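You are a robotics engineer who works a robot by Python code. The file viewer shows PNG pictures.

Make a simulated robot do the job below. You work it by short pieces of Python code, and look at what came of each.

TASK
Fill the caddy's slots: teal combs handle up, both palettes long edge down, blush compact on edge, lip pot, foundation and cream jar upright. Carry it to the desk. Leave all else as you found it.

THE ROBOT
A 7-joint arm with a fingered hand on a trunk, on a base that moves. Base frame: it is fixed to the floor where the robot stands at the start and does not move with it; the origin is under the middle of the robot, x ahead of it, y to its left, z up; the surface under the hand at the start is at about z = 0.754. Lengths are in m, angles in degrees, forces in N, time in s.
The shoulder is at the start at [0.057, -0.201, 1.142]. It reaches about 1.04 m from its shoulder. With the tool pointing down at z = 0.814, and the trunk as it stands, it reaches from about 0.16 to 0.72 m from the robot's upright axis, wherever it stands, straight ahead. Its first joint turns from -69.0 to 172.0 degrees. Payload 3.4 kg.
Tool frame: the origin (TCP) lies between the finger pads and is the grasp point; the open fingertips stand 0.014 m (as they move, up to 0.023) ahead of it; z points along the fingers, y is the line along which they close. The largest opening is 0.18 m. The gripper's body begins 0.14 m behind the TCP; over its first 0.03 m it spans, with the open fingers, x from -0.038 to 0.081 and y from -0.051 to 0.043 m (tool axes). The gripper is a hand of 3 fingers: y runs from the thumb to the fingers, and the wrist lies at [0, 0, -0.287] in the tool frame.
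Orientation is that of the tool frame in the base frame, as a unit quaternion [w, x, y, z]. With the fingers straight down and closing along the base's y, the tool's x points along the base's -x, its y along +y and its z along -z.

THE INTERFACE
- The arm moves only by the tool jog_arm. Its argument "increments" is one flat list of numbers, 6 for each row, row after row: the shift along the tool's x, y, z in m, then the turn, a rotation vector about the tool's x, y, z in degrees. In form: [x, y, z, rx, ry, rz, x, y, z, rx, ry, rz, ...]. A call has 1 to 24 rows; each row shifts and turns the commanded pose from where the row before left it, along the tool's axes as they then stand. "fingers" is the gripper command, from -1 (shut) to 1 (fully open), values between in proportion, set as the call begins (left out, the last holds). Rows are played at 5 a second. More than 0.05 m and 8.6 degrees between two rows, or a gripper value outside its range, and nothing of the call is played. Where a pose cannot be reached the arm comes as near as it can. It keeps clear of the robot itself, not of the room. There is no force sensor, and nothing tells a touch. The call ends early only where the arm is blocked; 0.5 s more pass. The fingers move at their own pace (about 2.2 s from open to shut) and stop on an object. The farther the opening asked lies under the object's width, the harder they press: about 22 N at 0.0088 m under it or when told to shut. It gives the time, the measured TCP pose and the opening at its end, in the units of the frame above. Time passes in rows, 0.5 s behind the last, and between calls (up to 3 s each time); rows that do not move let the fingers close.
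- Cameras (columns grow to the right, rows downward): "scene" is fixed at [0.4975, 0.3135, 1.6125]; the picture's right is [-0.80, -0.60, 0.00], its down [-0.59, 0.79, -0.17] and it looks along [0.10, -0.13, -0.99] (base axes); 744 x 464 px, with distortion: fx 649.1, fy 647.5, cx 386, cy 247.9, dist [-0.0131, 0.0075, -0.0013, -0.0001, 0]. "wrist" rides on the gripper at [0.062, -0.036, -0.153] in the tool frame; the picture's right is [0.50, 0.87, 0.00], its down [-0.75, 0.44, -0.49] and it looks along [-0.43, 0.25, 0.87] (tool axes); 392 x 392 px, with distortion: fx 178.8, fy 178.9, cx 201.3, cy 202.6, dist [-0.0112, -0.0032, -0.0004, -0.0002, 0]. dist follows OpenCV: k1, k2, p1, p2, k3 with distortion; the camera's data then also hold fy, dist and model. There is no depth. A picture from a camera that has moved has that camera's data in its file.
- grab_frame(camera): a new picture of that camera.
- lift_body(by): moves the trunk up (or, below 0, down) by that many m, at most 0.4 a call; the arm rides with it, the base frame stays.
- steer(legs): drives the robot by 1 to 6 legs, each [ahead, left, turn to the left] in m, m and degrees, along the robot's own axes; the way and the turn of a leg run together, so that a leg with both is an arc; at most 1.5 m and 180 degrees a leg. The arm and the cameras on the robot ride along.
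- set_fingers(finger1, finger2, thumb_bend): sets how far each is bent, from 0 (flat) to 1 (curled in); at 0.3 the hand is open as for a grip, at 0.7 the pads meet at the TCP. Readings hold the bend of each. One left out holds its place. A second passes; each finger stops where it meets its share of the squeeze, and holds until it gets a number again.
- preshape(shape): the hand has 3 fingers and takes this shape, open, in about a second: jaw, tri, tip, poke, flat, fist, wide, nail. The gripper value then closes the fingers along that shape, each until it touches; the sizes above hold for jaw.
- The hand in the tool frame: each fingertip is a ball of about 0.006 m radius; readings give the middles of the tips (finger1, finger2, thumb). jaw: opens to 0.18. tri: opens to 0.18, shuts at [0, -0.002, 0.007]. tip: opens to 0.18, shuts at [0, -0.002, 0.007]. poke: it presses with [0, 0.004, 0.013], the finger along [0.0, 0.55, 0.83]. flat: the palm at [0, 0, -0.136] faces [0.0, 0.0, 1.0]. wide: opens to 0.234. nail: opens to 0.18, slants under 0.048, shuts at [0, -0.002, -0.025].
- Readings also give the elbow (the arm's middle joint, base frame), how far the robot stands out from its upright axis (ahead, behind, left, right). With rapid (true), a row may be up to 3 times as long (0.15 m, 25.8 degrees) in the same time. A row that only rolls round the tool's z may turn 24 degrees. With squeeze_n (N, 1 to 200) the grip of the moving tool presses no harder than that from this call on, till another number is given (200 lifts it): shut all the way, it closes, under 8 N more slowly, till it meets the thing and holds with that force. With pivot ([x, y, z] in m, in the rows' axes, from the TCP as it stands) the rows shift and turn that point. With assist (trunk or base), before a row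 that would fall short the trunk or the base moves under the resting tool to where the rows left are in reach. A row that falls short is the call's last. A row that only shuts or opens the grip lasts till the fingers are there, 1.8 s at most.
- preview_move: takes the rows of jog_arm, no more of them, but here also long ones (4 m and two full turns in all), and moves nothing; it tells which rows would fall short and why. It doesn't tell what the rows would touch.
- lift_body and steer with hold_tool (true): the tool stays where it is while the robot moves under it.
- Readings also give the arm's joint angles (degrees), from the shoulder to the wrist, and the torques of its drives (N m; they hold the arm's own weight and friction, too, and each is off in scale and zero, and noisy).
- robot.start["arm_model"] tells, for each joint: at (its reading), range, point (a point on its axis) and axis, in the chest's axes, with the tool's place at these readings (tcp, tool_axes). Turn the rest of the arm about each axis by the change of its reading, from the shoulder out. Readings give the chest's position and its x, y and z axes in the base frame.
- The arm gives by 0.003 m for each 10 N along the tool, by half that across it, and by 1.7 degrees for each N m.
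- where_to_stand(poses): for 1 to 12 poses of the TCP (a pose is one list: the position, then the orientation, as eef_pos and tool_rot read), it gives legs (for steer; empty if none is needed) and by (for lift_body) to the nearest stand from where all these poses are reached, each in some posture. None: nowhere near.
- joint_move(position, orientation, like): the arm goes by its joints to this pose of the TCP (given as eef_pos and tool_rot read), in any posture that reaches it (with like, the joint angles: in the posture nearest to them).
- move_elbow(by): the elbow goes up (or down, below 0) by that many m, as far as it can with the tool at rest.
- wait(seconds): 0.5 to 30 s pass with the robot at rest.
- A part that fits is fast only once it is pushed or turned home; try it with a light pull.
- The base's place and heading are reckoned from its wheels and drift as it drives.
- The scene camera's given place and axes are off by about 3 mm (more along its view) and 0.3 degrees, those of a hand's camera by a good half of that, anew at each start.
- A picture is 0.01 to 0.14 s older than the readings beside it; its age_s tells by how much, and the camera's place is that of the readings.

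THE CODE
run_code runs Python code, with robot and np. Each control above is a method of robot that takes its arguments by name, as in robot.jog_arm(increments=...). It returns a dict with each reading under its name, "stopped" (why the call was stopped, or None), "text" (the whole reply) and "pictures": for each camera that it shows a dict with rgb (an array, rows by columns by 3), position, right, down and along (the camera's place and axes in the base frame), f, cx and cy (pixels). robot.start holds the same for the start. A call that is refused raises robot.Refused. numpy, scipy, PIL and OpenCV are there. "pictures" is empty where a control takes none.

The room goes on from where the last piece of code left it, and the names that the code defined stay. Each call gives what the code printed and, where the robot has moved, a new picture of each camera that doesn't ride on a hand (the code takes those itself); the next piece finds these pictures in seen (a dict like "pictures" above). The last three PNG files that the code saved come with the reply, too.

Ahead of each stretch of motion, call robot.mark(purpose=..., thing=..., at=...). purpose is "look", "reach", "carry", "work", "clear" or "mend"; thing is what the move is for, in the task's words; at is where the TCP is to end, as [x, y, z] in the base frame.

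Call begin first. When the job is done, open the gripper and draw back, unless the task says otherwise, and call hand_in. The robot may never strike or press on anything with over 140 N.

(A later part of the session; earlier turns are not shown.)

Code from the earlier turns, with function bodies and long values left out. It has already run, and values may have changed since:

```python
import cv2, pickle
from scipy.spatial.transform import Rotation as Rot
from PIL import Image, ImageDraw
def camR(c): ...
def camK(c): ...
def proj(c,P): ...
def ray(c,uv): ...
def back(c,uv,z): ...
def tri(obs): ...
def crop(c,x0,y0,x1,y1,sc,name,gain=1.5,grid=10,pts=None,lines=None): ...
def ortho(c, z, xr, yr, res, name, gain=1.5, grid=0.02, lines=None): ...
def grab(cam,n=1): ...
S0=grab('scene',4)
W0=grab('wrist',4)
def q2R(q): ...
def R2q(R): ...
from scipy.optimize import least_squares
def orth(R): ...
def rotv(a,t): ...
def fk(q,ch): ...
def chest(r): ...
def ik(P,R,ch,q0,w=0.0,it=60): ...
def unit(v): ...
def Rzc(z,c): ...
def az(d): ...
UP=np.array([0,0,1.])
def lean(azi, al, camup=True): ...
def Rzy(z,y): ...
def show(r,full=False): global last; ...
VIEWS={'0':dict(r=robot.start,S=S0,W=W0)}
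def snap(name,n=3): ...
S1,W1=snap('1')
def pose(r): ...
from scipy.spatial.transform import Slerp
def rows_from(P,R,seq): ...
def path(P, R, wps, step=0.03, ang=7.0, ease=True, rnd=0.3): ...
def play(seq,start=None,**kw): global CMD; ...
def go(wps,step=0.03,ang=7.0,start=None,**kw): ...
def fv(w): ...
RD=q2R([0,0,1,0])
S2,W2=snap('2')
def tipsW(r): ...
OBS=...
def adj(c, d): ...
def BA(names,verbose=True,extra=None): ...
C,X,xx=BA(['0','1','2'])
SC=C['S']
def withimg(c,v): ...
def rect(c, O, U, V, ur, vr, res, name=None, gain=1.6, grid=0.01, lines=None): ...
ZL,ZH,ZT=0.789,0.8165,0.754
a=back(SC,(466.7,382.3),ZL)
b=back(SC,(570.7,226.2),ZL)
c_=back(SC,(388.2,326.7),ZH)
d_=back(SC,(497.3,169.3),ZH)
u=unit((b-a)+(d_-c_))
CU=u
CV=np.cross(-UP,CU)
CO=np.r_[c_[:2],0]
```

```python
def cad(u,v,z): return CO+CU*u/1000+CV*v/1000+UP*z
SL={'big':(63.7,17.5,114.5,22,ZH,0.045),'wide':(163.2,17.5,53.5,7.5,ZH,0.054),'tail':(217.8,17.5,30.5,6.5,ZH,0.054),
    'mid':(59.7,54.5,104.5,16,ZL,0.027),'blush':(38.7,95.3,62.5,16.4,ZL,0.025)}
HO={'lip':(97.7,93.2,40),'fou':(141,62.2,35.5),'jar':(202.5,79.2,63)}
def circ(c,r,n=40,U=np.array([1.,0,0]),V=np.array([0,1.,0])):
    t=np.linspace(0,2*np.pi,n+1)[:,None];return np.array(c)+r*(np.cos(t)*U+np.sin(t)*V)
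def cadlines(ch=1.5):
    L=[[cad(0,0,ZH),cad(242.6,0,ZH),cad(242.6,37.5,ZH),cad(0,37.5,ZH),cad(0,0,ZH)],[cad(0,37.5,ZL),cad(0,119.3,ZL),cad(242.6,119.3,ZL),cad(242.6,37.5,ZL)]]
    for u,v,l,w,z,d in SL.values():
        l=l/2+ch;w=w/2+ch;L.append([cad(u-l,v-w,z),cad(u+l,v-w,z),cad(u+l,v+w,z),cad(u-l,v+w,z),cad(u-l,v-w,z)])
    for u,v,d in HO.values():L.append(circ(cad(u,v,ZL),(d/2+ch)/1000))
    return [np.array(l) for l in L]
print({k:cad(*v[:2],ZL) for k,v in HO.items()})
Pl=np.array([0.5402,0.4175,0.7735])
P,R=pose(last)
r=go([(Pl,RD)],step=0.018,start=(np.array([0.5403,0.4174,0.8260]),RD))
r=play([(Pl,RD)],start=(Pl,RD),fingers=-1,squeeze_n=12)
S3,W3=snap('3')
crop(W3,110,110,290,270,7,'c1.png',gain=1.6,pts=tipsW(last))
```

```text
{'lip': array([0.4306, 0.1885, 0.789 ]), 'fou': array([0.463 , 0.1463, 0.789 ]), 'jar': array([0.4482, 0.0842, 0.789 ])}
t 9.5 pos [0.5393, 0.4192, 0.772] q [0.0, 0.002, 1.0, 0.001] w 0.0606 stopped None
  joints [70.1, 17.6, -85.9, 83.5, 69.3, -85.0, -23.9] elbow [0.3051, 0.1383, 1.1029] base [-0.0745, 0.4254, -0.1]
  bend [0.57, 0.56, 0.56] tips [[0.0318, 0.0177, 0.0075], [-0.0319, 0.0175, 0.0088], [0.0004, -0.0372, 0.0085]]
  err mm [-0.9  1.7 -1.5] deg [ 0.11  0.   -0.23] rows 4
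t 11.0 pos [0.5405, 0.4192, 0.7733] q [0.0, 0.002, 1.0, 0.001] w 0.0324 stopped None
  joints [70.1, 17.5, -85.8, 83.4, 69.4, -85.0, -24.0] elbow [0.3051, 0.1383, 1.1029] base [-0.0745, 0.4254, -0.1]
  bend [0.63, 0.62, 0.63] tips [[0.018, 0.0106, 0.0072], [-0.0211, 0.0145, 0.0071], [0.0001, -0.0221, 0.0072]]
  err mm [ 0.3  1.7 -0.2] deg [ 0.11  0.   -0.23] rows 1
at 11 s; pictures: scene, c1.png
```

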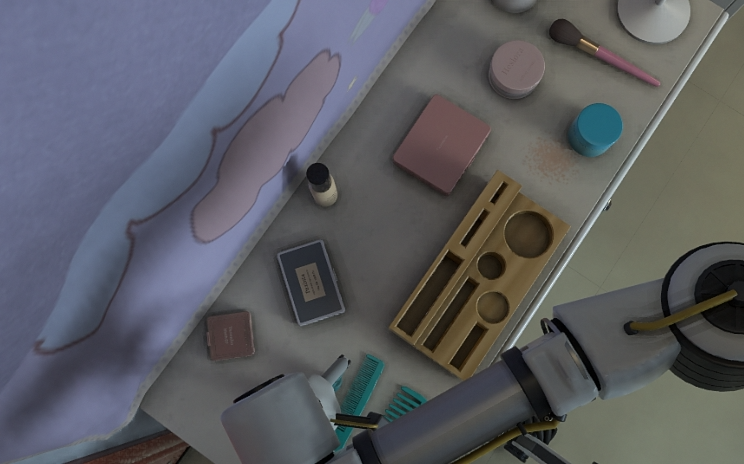

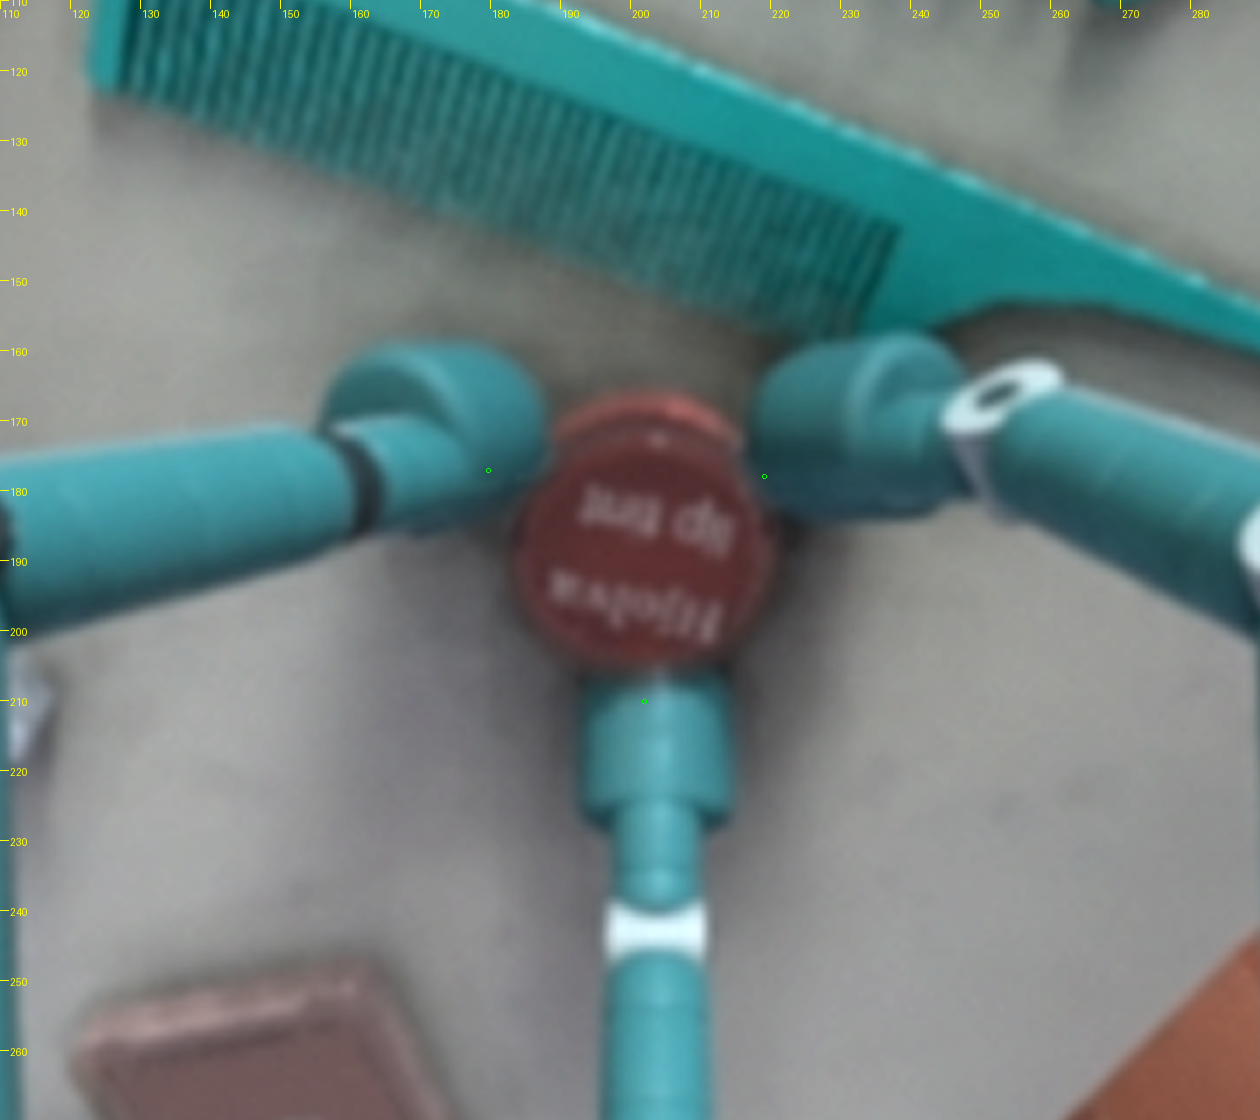

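```python
tgt=cad(*HO['lip'][:2],0)-np.array([0.0012,0.0007,0])
robot.mark(purpose='carry',thing='lip pot',at=[float(tgt[0]),float(tgt[1]),0.803])
r=go([(Pl+[0,0,0.05],RD),(np.array([0.50,0.335,0.865]),RD),(tgt+[0.005,0.012,0.855],RD),(tgt+[0,0,0.819],RD)],start=(Pl+[0,0.0008,0],RD))
S4,W4=snap('4')
crop(W4,60,60,340,320,5,'c1.png',gain=1.6,pts=tipsW(last),lines=cadlines())
```

```text
t 14.2 pos [0.4309, 0.1865, 0.8203] q [-0.001, 0.0, 1.0, -0.001] w 0.0324 stopped None
  joints [67.2, 55.3, -81.4, 118.2, 71.8, -86.4, -27.6] elbow [0.1793, -0.0734, 1.1427] base [-0.0746, 0.4254, -0.1]
  bend [0.64, 0.62, 0.63] tips [[0.018, 0.0106, 0.0072], [-0.0216, 0.013, 0.0074], [0.0001, -0.0221, 0.0072]]
  err mm [ 1.5 -1.3  1.3] deg [-0.11  0.11  0.  ] rows 13
at 14 s; pictures: scene, c1.png
```

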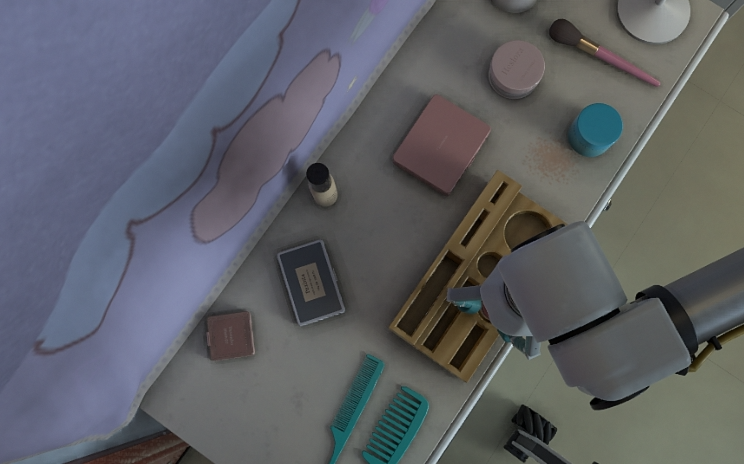

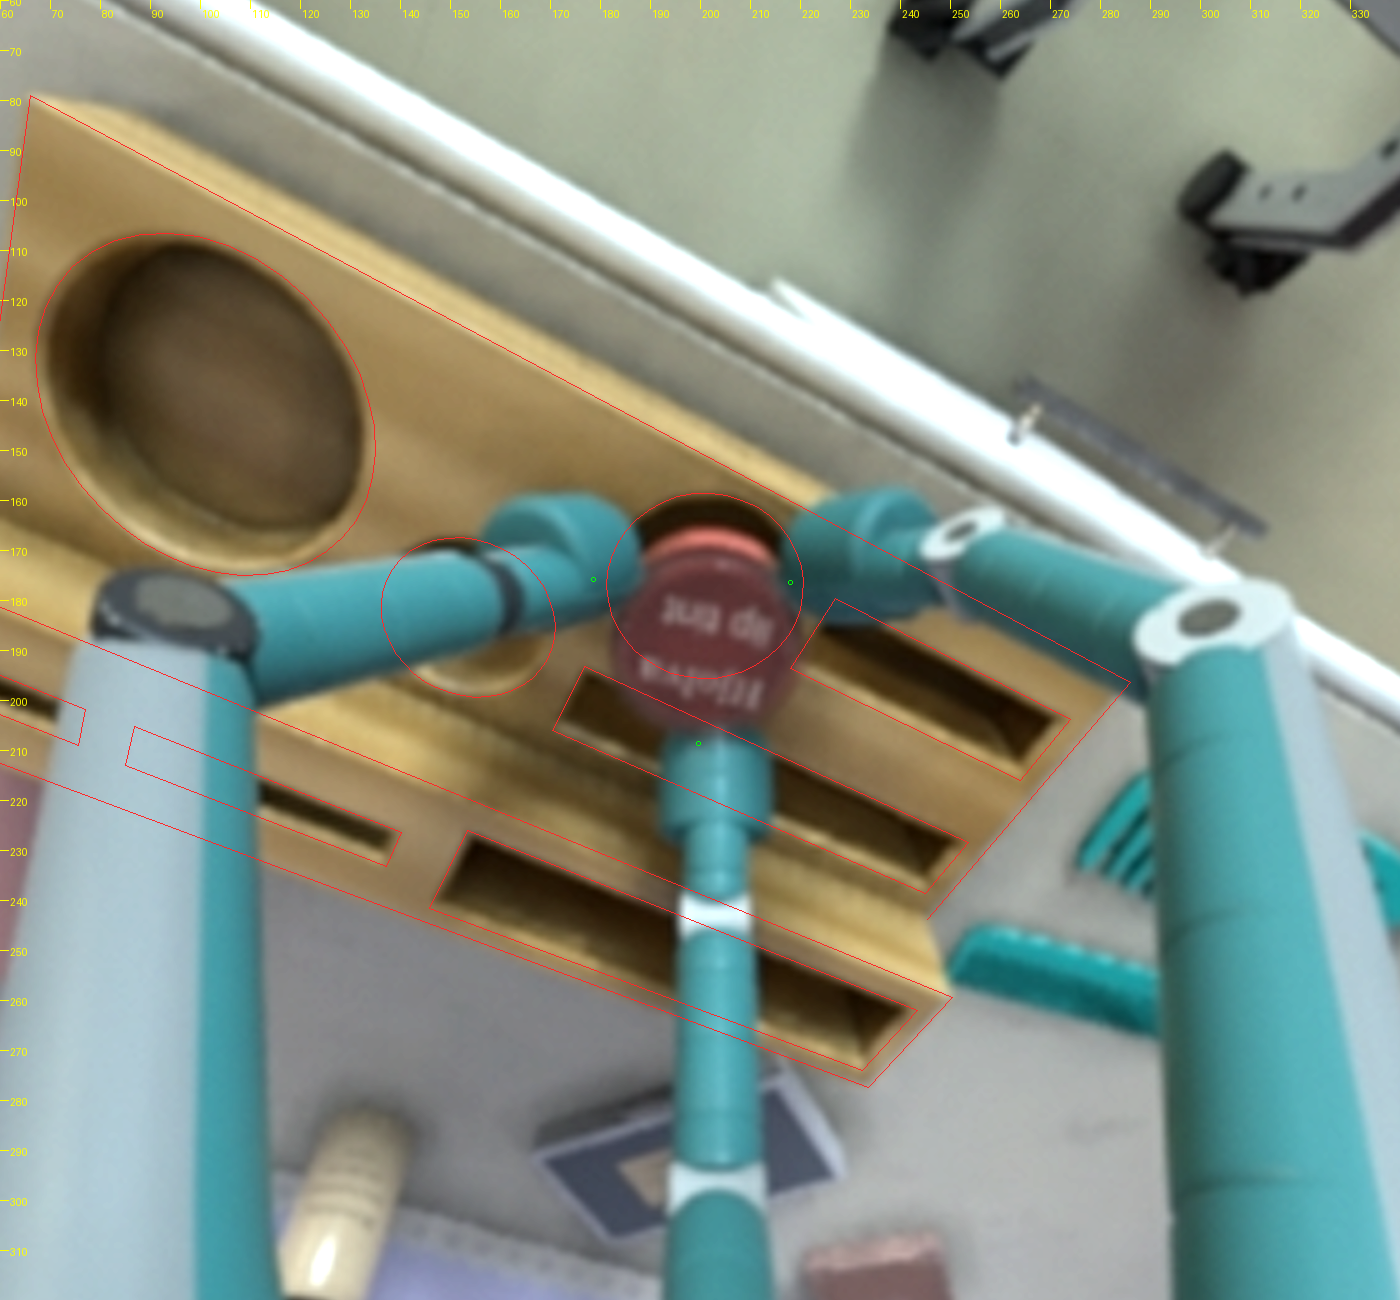

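```python
h=cad(*HO['lip'][:2],0)
for z in (0.815,0.8165,0.818):print(back(W4,(201.3,187.8),z)-h)
crop(W4,165,145,240,220,14,'c1.png',gain=2,lines=[circ(h+[0,0,0.8165],0.0182),circ(h+[0,0,0.801],0.0175),circ(h+[0,0,ZL],0.0215)])
```

```text
[-0.0004  0.0001  0.815 ]
[-0.001  -0.0002  0.8165]
[-0.0016 -0.0006  0.818 ]
at 14 s; pictures: c1.png
```

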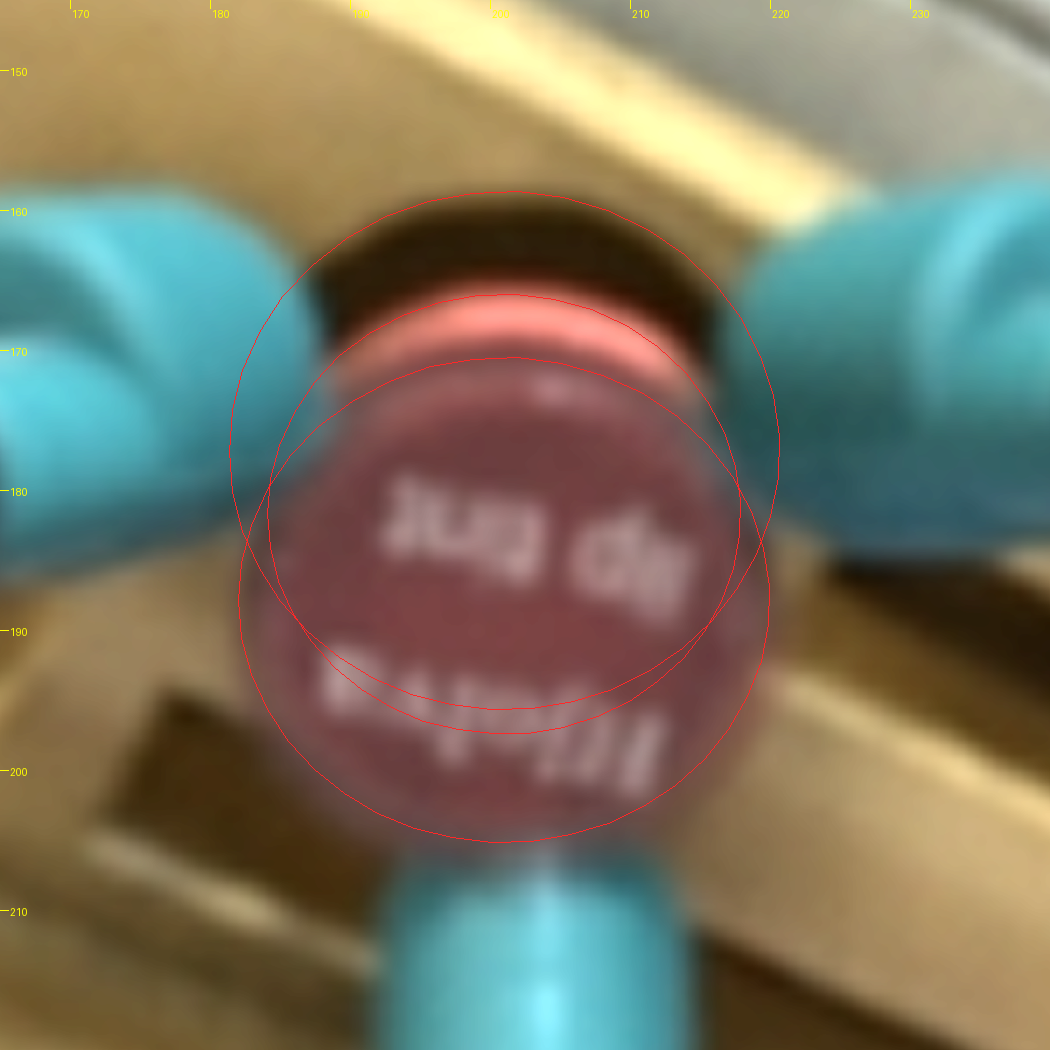

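```python
P0=np.array([0.4300,0.1872,0.8195])
P1=P0+[0.0007,0.0002,-0.0163]
r=go([(P1,RD)],step=0.007,start=(P0,RD))
robot.mark(purpose='clear',thing='lip pot',at=[0.43,0.187,0.88])
r=play([(P1,RD),(P1,RD)],start=(P1,RD),fingers=fv(0.052))
r=go([(P1+[0,0,0.04],RD),(P1+[0.01,-0.02,0.10],RD)],start=(P1,RD))
S5,W5=snap('5')
crop(W5,60,60,340,320,5,'c1.png',gain=1.6,lines=cadlines())
```

```text
t 15.5 pos [0.4296, 0.1882, 0.8025] q [-0.001, 0.0, 1.0, -0.001] w 0.0324 stopped None
  joints [65.7, 54.7, -82.1, 117.1, 70.2, -85.0, -27.8] elbow [0.1777, -0.0711, 1.1361] base [-0.0745, 0.4254, -0.1]
  bend [0.64, 0.62, 0.63] tips [[0.0179, 0.0095, 0.0074], [-0.0216, 0.013, 0.0074], [0.0, -0.0232, 0.0066]]
  err mm [-1.1  0.8 -0.7] deg [-0.11  0.11  0.  ] rows 4
t 17.3 pos [0.4297, 0.1884, 0.8025] q [-0.001, 0.0, 1.0, -0.001] w 0.0514 stopped None
  joints [65.7, 54.7, -82.1, 117.1, 70.2, -85.0, -27.8] elbow [0.1755, -0.071, 1.1354] base [-0.0745, 0.4254, -0.1]
  bend [0.58, 0.58, 0.58] tips [[0.0283, 0.0167, 0.0069], [-0.028, 0.0158, 0.0071], [-0.0001, -0.0316, 0.0069]]
  err mm [-1.   1.  -0.7] deg [-0.11  0.11  0.  ] rows 2
t 18.9 pos [0.4382, 0.1671, 0.9018] q [-0.001, 0.0, 1.0, -0.001] w 0.0514 stopped None
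  joints [74.8, 58.0, -77.3, 119.7, 80.9, -93.0, -29.5] elbow [0.1748, -0.0852, 1.1809] base [-0.0745, 0.4254, -0.1]
  bend [0.58, 0.58, 0.58] tips [[0.0283, 0.0167, 0.0069], [-0.028, 0.0158, 0.0071], [-0.0001, -0.0316, 0.0069]]
  err mm [-2.5 -0.3 -1.4] deg [-0.11  0.11  0.  ] rows 5
at 19 s; pictures: scene, c1.png
```

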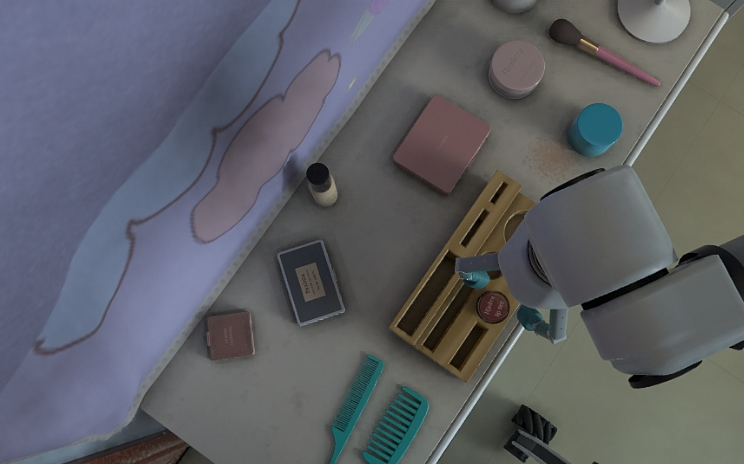

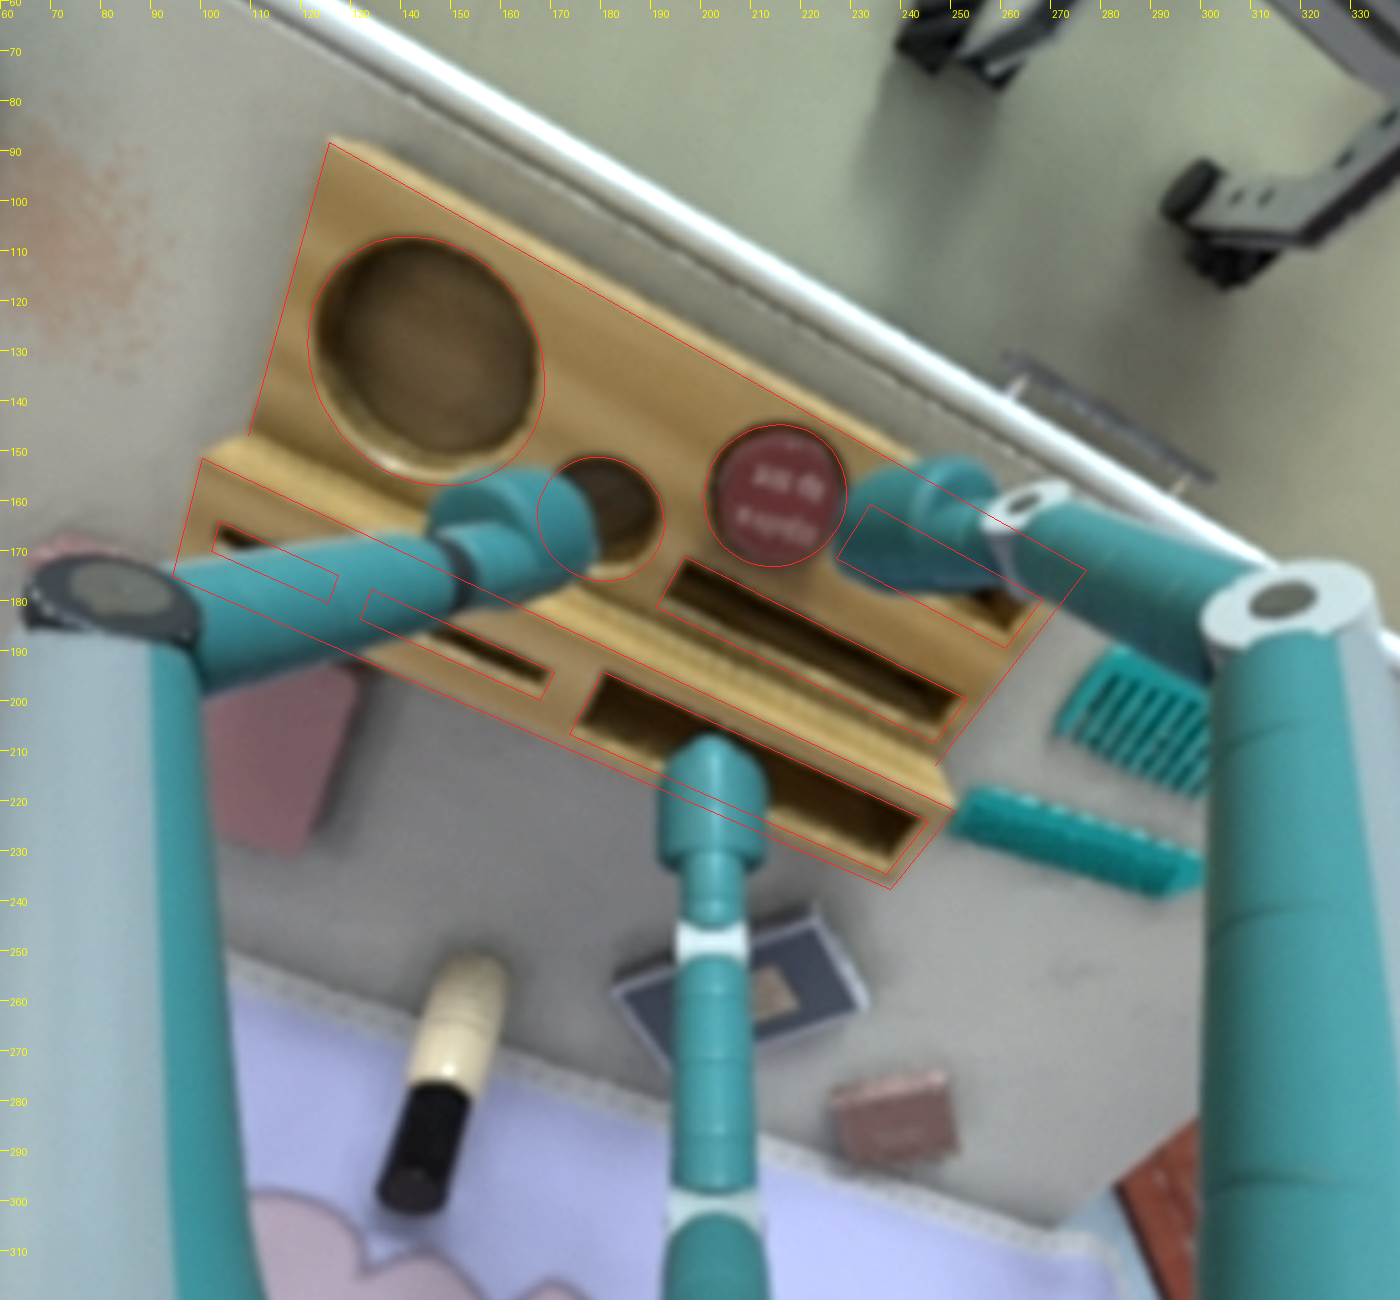

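```python
def side(ims,name):
    I=Image.new('RGB',(sum(i.width for i in ims),max(i.height for i in ims)));x=0
    for i in ims:I.paste(i,(x,0));x+=i.width
    I.save(name)
def rv(c,cen,azi,l,w,res=0.0002,**k):
    # azi: azimuth of the image's up direction
    V=-az(azi);U=az(azi-90);return rect(c,cen,U,V,(-l,l),(-w,w),res,**k)
side([rv(SC,[0.611,0.049,0.774],3.5,0.07,0.06),rv(C['0'],[0.611,0.049,0.774],3.5,0.07,0.06)],'c0.png')
side([rv(SC,[0.6385,0.3015,0.7685],55.5,0.065,0.045),rv(C['1'],[0.6385,0.3015,0.7685],55.5,0.065,0.045)],'c1.png')
side([rv(SC,[0.679,0.420,0.768],46,0.045,0.045,0.00015),rv(C['2'],[0.679,0.420,0.768],46,0.045,0.045,0.00015),rv(W3,[0.679,0.420,0.768],46,0.045,0.045,0.00015)],'c2.png')
P,R=pose(robot.start)
for n,a,b in [('PIP1',(666.5,203.5),(348.5,173.7)),('DIP1',(653.5,230.5),(321,136.5))]:
    p,e=tri([(S0,a),(W0,b)]);t=R.T@(p-P);print(n,t,np.hypot(t[0],t[1]),e)
```

```text
PIP1 [ 0.0692  0.0404 -0.0712] 0.0801162406031683 [array([1.4, 0.9]), array([-3. ,  2.1])]
DIP1 [ 0.0838  0.0479 -0.0209] 0.0965387059382975 [array([0.9, 0.6]), array([-1.3,  1.2])]
at 19 s; pictures: c0.png, c1.png, c2.png
```

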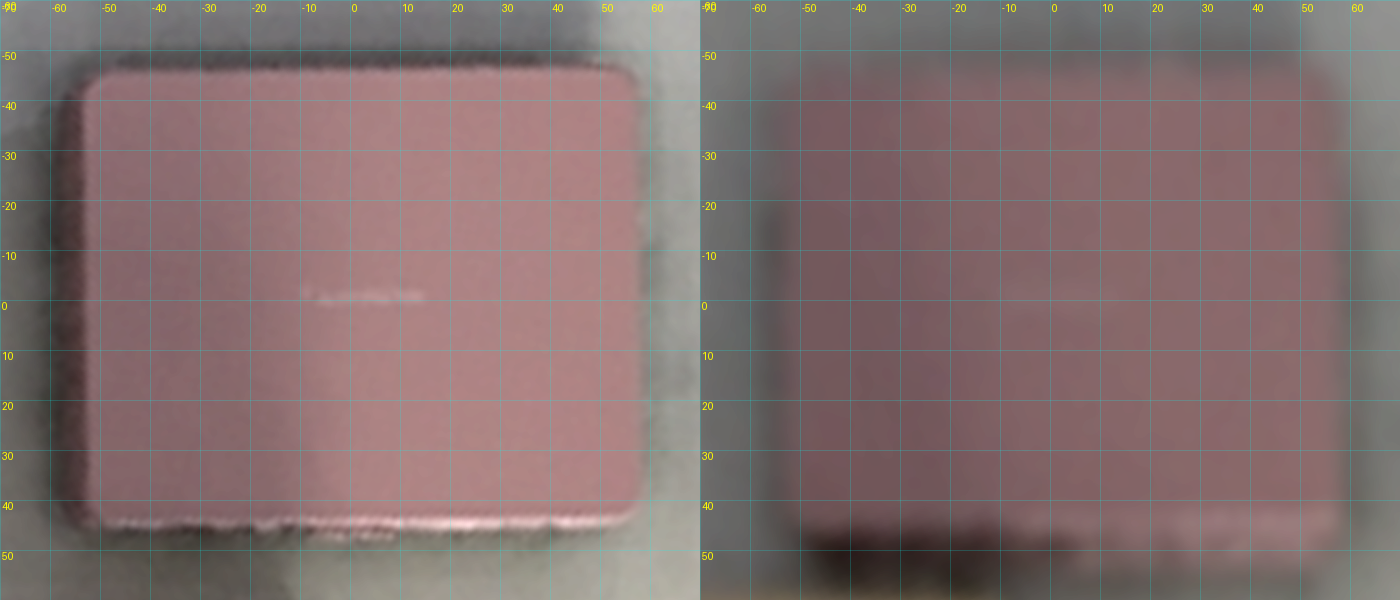

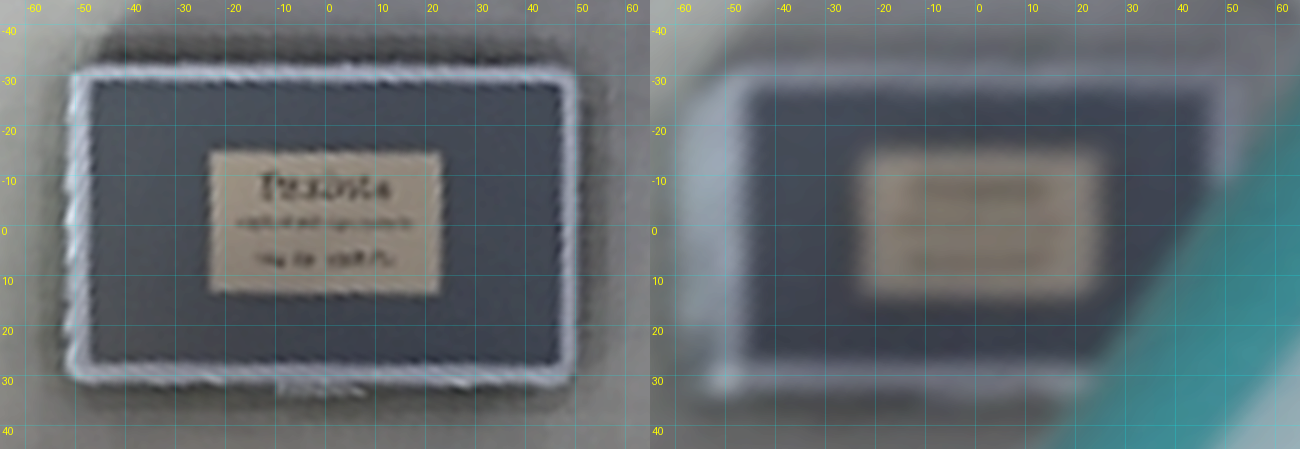

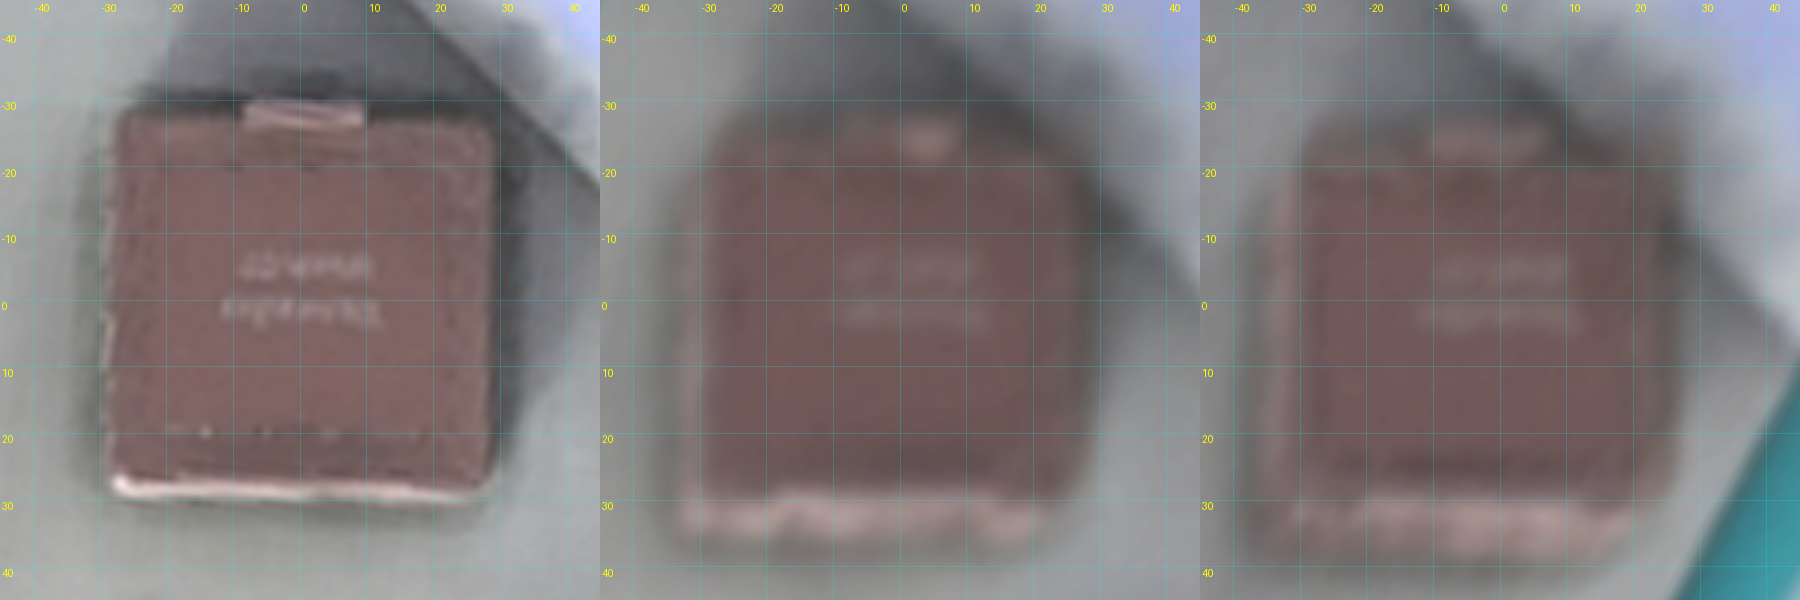

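```python
pinkC=np.array([0.6121,0.0471,0]);pinkA=4.1
Rg=lean(pinkA,0,False)
Pg=pinkC+0.048*az(pinkA)+UP*0.771
Rp=Rzc(-CV,-UP)
Pp=cad(63.7,17.5,0.875)
ch=chest(last);q=np.array(last['joint angles'])
def trunk(dz): # chest after a lift, interpolated from the two heights seen
    c=chest(last);f=-dz/0.1
    return (c[0]+np.array([0.0265*f,0,dz]),Rot.from_euler('y',5.0*f,degrees=True).as_matrix()@c[1])
for dz in (0,-0.05,-0.1):
    print(dz)
    for n,P,R in [('pre',Pg+0.05*UP,Rg),('g',Pg,Rg),('p',Pp,Rp)]:
        qq,e=ik(P,R,trunk(dz),q,w=0.3);print(n,qq.round(0),round(e,4),fk(qq,trunk(dz))[2][3].round(3))
P,R=pose(last)
print(robot.preview_move(increments=rows_from(P,R,[(Pg+0.05*UP,Rg),(Pg,Rg),(Pg+0.12*UP,Rg),(Pp+0.06*UP,Rp),(Pp,Rp)]))['text'])
```

```text
0
pre [ 73.  28. -67.  43.  69. -87. -52.] 0.0 [0.293 0.069 1.139]
g [ 71.  22. -64.  32.  65. -82. -57.] 0.0 [0.301 0.102 1.12 ]
p [  5.  47. -50. 105. -76. -49.  57.] 0.0 [-0.014 -0.042  0.962]
-0.05
pre [ 80.  35. -73.  56.  75. -90. -45.] 0.0 [0.292 0.028 1.114]
g [ 75.  32. -70.  51.  71. -87. -48.] 0.0 [0.293 0.042 1.086]
p [  4.  49. -47. 114. -70. -49.  48.] 0.0 [-0.013 -0.053  0.921]
-0.1
pre [ 87.  39. -76.  63.  80. -93. -41.] 0.0 [0.295 0.003 1.093]
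g [ 82.  38. -74.  62.  76. -90. -42.] 0.0 [0.294 0.009 1.065]
p [  5.  51. -44. 124. -63. -51.  39.] 0.0 [-0.005 -0.064  0.881]
every row is in reach
fingertips at the last pose, as now bent (base frame): [[0.512, 0.254, 0.86], [0.513, 0.226, 0.908], [0.514, 0.199, 0.86]]
at 19 s; pictures: scene
```

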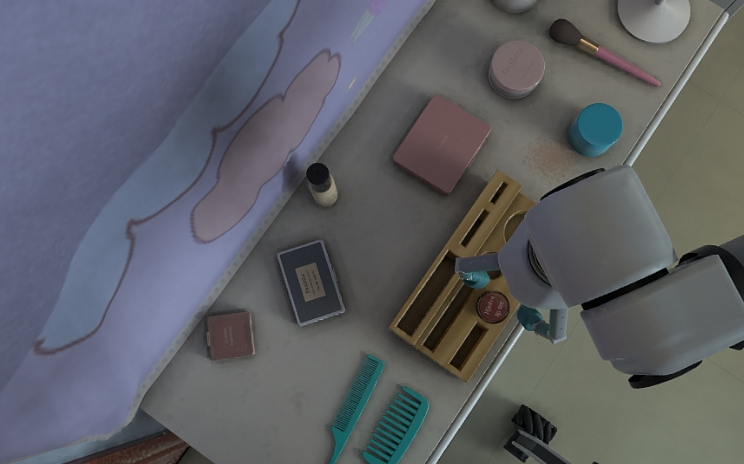

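```python
robot.mark(purpose='reach',thing='pink palette',at=[float(x) for x in Pg])
r=robot.set_fingers(finger1=0.37,finger2=0.65,thumb_bend=0.37);show(r)
P=np.array([0.4395,0.1673,0.9025])
r=go([(np.array([0.60,0.065,0.885]),Slerp([0,1],Rot.from_matrix([RD,Rg]))(0.8).as_matrix()),(Pg+0.05*UP,Rg)],start=(P,RD),step=0.035)
S6,W6=snap('6')
def boxlines(c,azi,l,w,z0,z1):
    V=az(azi);U=az(azi-90);c=np.array([c[0],c[1],0])
    q=[c+a*l/2*U+b*w/2*V for a,b in[(-1,-1),(1,-1),(1,1),(-1,1),(-1,-1)]]
    return [np.array([p+UP*z1 for p in q]),np.array([p+UP*z0 for p in q[:2]])]
crop(W6,0,0,392,392,3.5,'c1.png',gain=1.8,grid=20,pts=tipsW(last),lines=cadlines()+boxlines(pinkC,pinkA,0.1115,0.091,ZT,0.773))
```

```text
t 20.2 pos [0.4382, 0.167, 0.9019] q [-0.001, 0.0, 1.0, -0.001] w 0.1157 stopped None
  joints [74.8, 58.0, -77.3, 119.7, 81.0, -93.1, -29.5] elbow [0.1757, -0.0881, 1.1812] base [-0.0745, 0.4254, -0.1]
  bend [0.39, 0.65, 0.39] tips [[0.0644, 0.0382, 0.0069], [-0.0154, 0.0088, 0.0073], [0.0003, -0.0745, 0.0073]]
t 23.6 pos [0.6605, 0.0511, 0.8203] q [0.0, 0.223, 0.975, -0.002] w 0.1245 stopped None
  joints [76.8, 30.4, -77.9, 47.0, 77.0, -84.1, -48.3] elbow [0.2884, 0.0569, 1.1573] base [-0.0745, 0.4254, -0.1]
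  bend [0.37, 0.65, 0.37] tips [[0.0696, 0.0403, 0.0065], [-0.0154, 0.0088, 0.0073], [0.0001, -0.0813, 0.0073]]
  err mm [ 0.5  0.6 -0.7] deg [-0.22  0.05  0.13] rows 10
at 24 s; pictures: scene, c1.png
```

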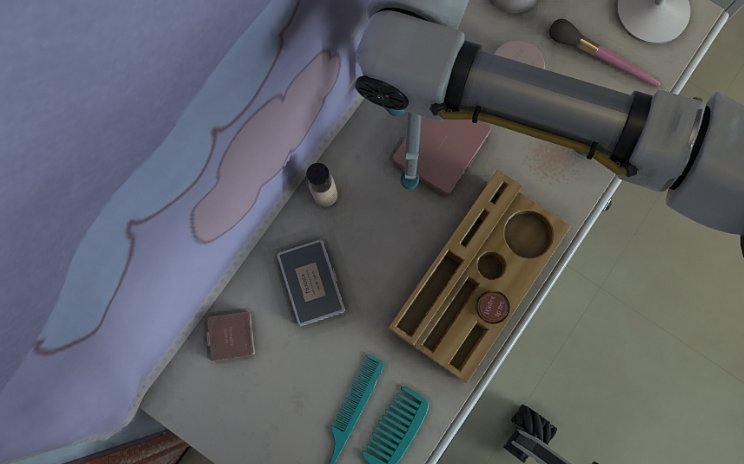

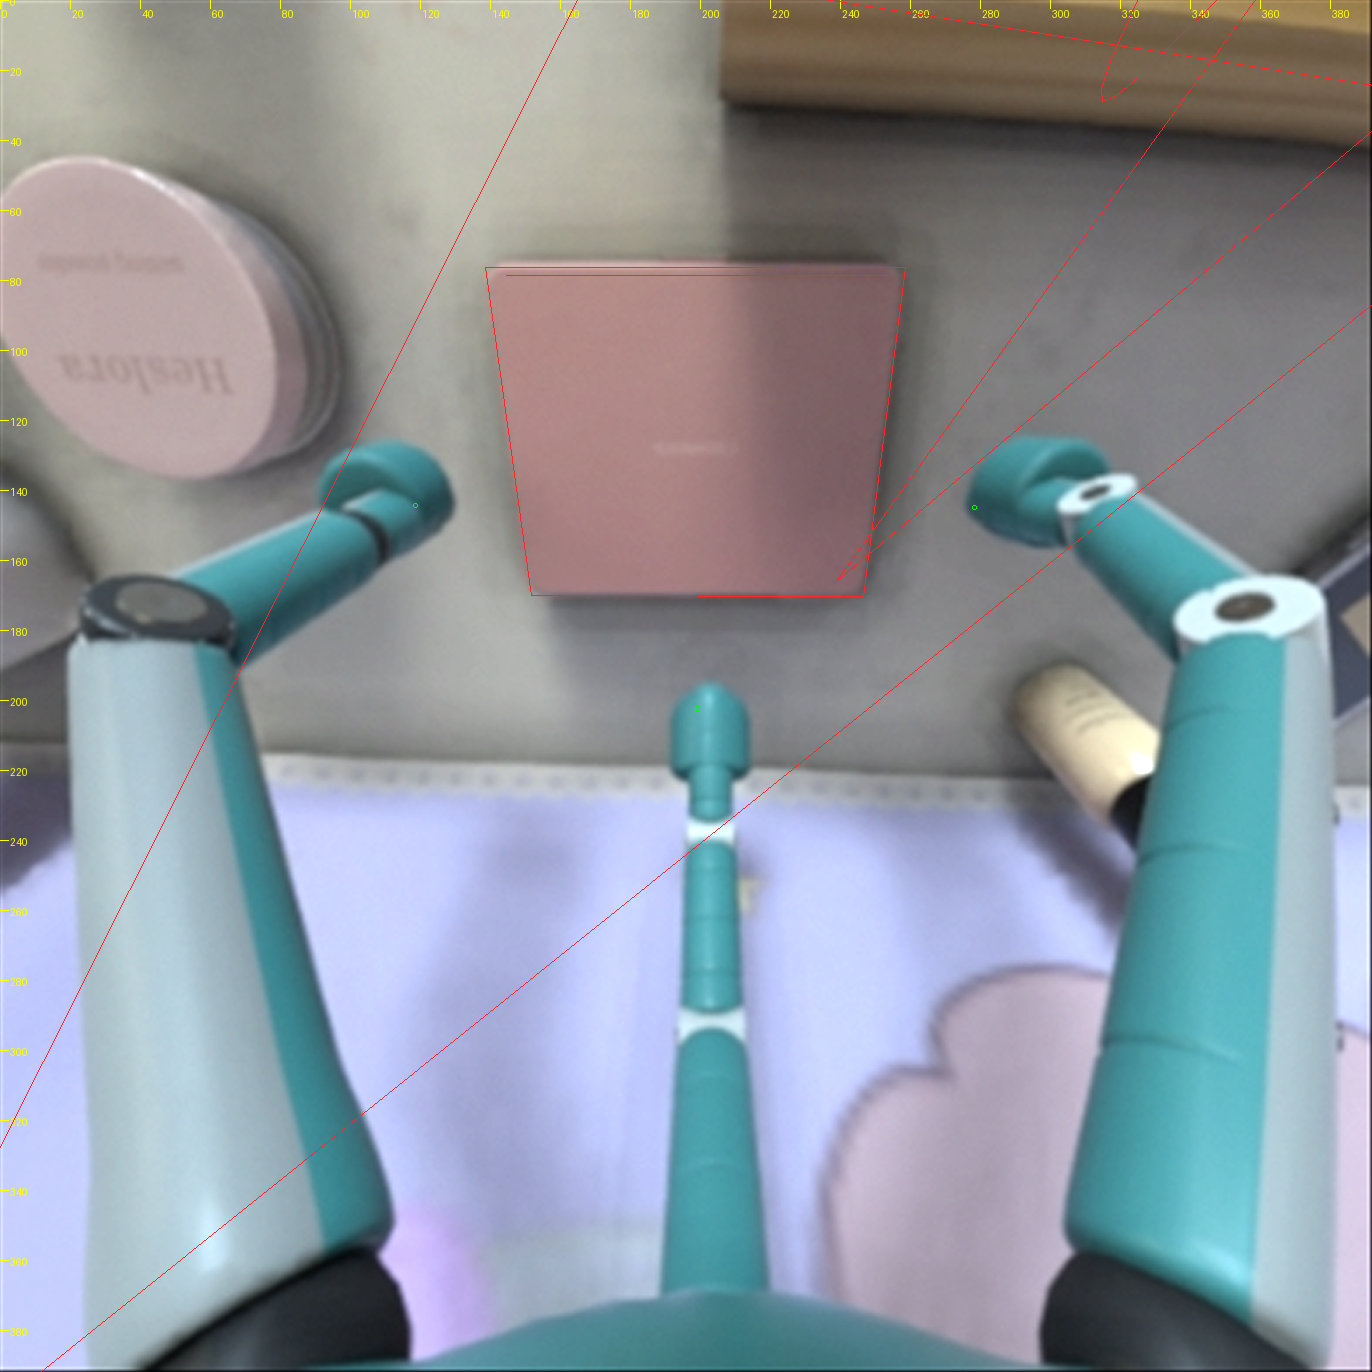

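```python
HP=[];HR=[]
for k,v in VIEWS.items():
    P,R=pose(v['r']);hp=R.T@(v['W']['position']-P);hr=camR(v['W'])@R;HP.append(hp);HR.append(hr)
    pf,Rf=fk(np.array(v['r']['joint angles']),chest(v['r']))[:2]
    print(k,hp,hr[2],hr[0],'fk',((pf-P)*1000).round(1),np.degrees(Rot.from_matrix(R.T@Rf).as_rotvec()).round(2))
print(np.mean(HP,0),orth(np.mean(HR,0)))
print(last['eef_pos'],W6['position'])
print(robot.grab_frame(camera='wrist')['pictures']['wrist']['position'])
```

```text
0 [ 0.0612 -0.0351 -0.1515] [-0.4269  0.247   0.8699] [ 0.4993  0.8664 -0.001 ] fk [-3.3  2.2  0.6] [ 0.05 -0.17 -0.02]
1 [ 0.0618 -0.0355 -0.1532] [-0.4245  0.2464  0.8713] [ 0.5005  0.8657 -0.001 ] fk [-2.5  2.   1.7] [ 0.13 -0.1  -0.09]
2 [ 0.0619 -0.0356 -0.1521] [-0.4248  0.2469  0.871 ] [ 0.5015  0.8652 -0.0007] fk [-3.   1.9  1.9] [ 0.11 -0.03 -0.08]
3 [ 0.0637 -0.0358 -0.1519] [-0.4234  0.2468  0.8717] [ 0.5008  0.8655 -0.0018] fk [-4.4  1.9  2.8] [ 0.03 -0.11 -0.07]
4 [ 0.0634 -0.034  -0.1523] [-0.4253  0.2447  0.8714] [ 0.4973  0.8676 -0.001 ] fk [-3.2  3.4  2.3] [ 0.16 -0.16  0.11]
5 [ 0.0628 -0.0341 -0.1528] [-0.426   0.245   0.8709] [ 0.4984  0.8669 -0.0002] fk [-1.2  3.5  2.4] [ 0.14 -0.16  0.21]
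6 [ 0.0642 -0.0343 -0.1539] [-0.4254  0.2438  0.8716] [0.4984 0.867  0.0007] fk [-2.7  1.7  5.1] [ 0.06 -0.22  0.21]
[ 0.0627 -0.0349 -0.1525] [[ 0.4995  0.8663 -0.0007]
 [-0.7548  0.4348 -0.4911]
 [-0.4252  0.2458  0.8711]]
[0.6605, 0.0511, 0.8203] [0.5879 0.0487 0.9743]
[0.5879 0.0487 0.9743]
at 24 s; pictures: none, as the robot has not moved
```

```python
HE_R=orth(np.mean(HR,0));HE_P=np.mean(HP,0)
HE_P=HE_P-0.0006*HE_R[0]
HE_R=Rot.from_euler('y',0.28,degrees=True).as_matrix()@HE_R
def cam_from_tool(W,P,R):
    o=dict(W);o['position']=P+R@HE_P;o['right'],o['down'],o['along']=HE_R@R.T;return o
def tool_from_cam(c):
    R=camR(c).T@HE_R;return np.array(c['position'])-R@HE_P,R
P,R=tool_from_cam(W6);print(P,np.degrees(Rot.from_matrix(R@Rg.T).as_rotvec()))
print(proj(W6,np.array(last['fingertips'])@R.T+P))
Pg[2]=0.7705
r=go([(Pg+0.03*UP,Rg),(Pg,Rg)],start=(np.array([0.6597,0.0538,0.8212]),Rg),step=0.016,squeeze_n=20)
r=robot.set_fingers(finger1=0.50,finger2=0.72,thumb_bend=0.50);show(r)
S7,W7=snap('7')
crop(W7,60,40,340,280,5,'c1.png',gain=1.8,grid=20,pts=tipsW(last),lines=boxlines(pinkC,pinkA,0.1115,0.091,ZT,0.773))
```

```text
[0.6592 0.0534 0.8216] [-0.0648  0.1172  0.2009]
[[282.2247 143.9153]
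 [201.5521 202.0803]
 [120.4793 143.367 ]]
t 25.5 pos [0.6615, 0.0476, 0.7704] q [-0.001, 0.223, 0.975, -0.001] w 0.1245 stopped None
  joints [73.7, 25.6, -77.8, 37.0, 76.3, -79.3, -53.4] elbow [0.2996, 0.0841, 1.1354] base [-0.0745, 0.4254, -0.1]
  bend [0.37, 0.65, 0.37] tips [[0.0696, 0.0403, 0.0065], [-0.0154, 0.0088, 0.0073], [0.0001, -0.0813, 0.0073]]
  err mm [ 1.5 -2.9 -0.1] deg [-0.09  0.14  0.13] rows 5
t 26.6 pos [0.6616, 0.0475, 0.7705] q [-0.001, 0.223, 0.975, -0.001] w 0.1043 stopped None
  joints [73.7, 25.6, -77.8, 37.1, 76.3, -79.3, -53.4] elbow [0.2996, 0.0841, 1.1354] base [-0.0745, 0.4254, -0.1]
  bend [0.41, 0.71, 0.41] tips [[0.061, 0.0368, 0.0097], [-0.0024, 0.0017, 0.0047], [-0.0005, -0.0652, 0.0087]]
at 27 s; pictures: scene, c1.png
```

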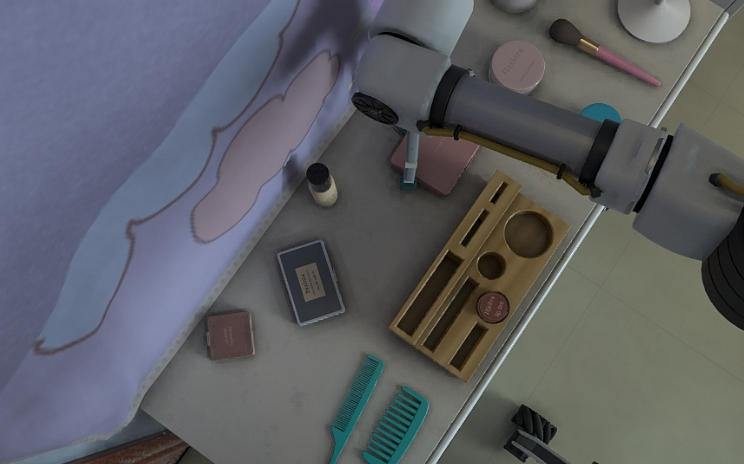

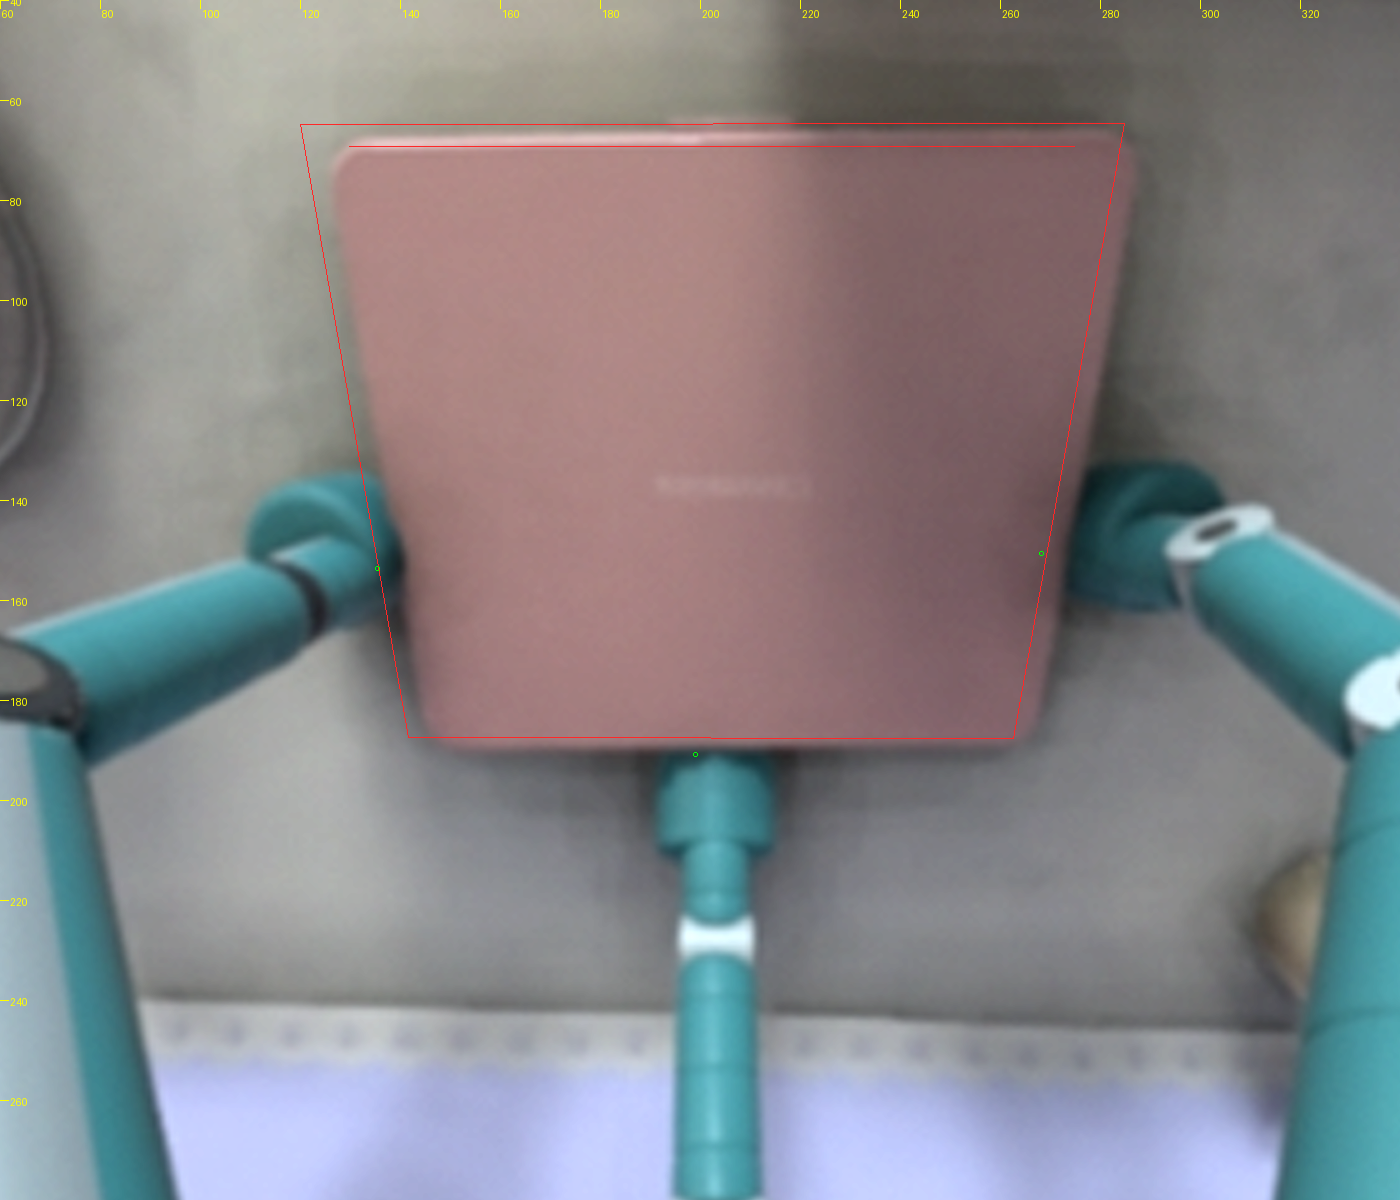

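```python
Pp=cad(63.7,17.5,0.865)
robot.mark(purpose='carry',thing='pink palette',at=[float(x) for x in Pp])
r=go([(Pg+[-0.003,0,0.04],Rg)],start=(Pg,Rg),step=0.014)
S8,W8=snap('8')
crop(W8,60,40,340,280,5,'c1.png',gain=1.8,grid=20)
```

```text
t 28.7 pos [0.6582, 0.0468, 0.8093] q [0.0, 0.223, 0.975, -0.002] w 0.1041 stopped None
  joints [76.1, 30.8, -78.5, 47.1, 77.3, -83.0, -48.5] elbow [0.2908, 0.057, 1.152] base [-0.0745, 0.4254, -0.1]
  bend [0.41, 0.71, 0.41] tips [[0.0615, 0.0361, 0.0093], [-0.0016, 0.0009, 0.0046], [-0.0004, -0.0656, 0.0091]]
  err mm [ 1.2 -3.7 -1.2] deg [-0.22  0.05  0.13] rows 4
at 29 s; pictures: scene, c1.png
```

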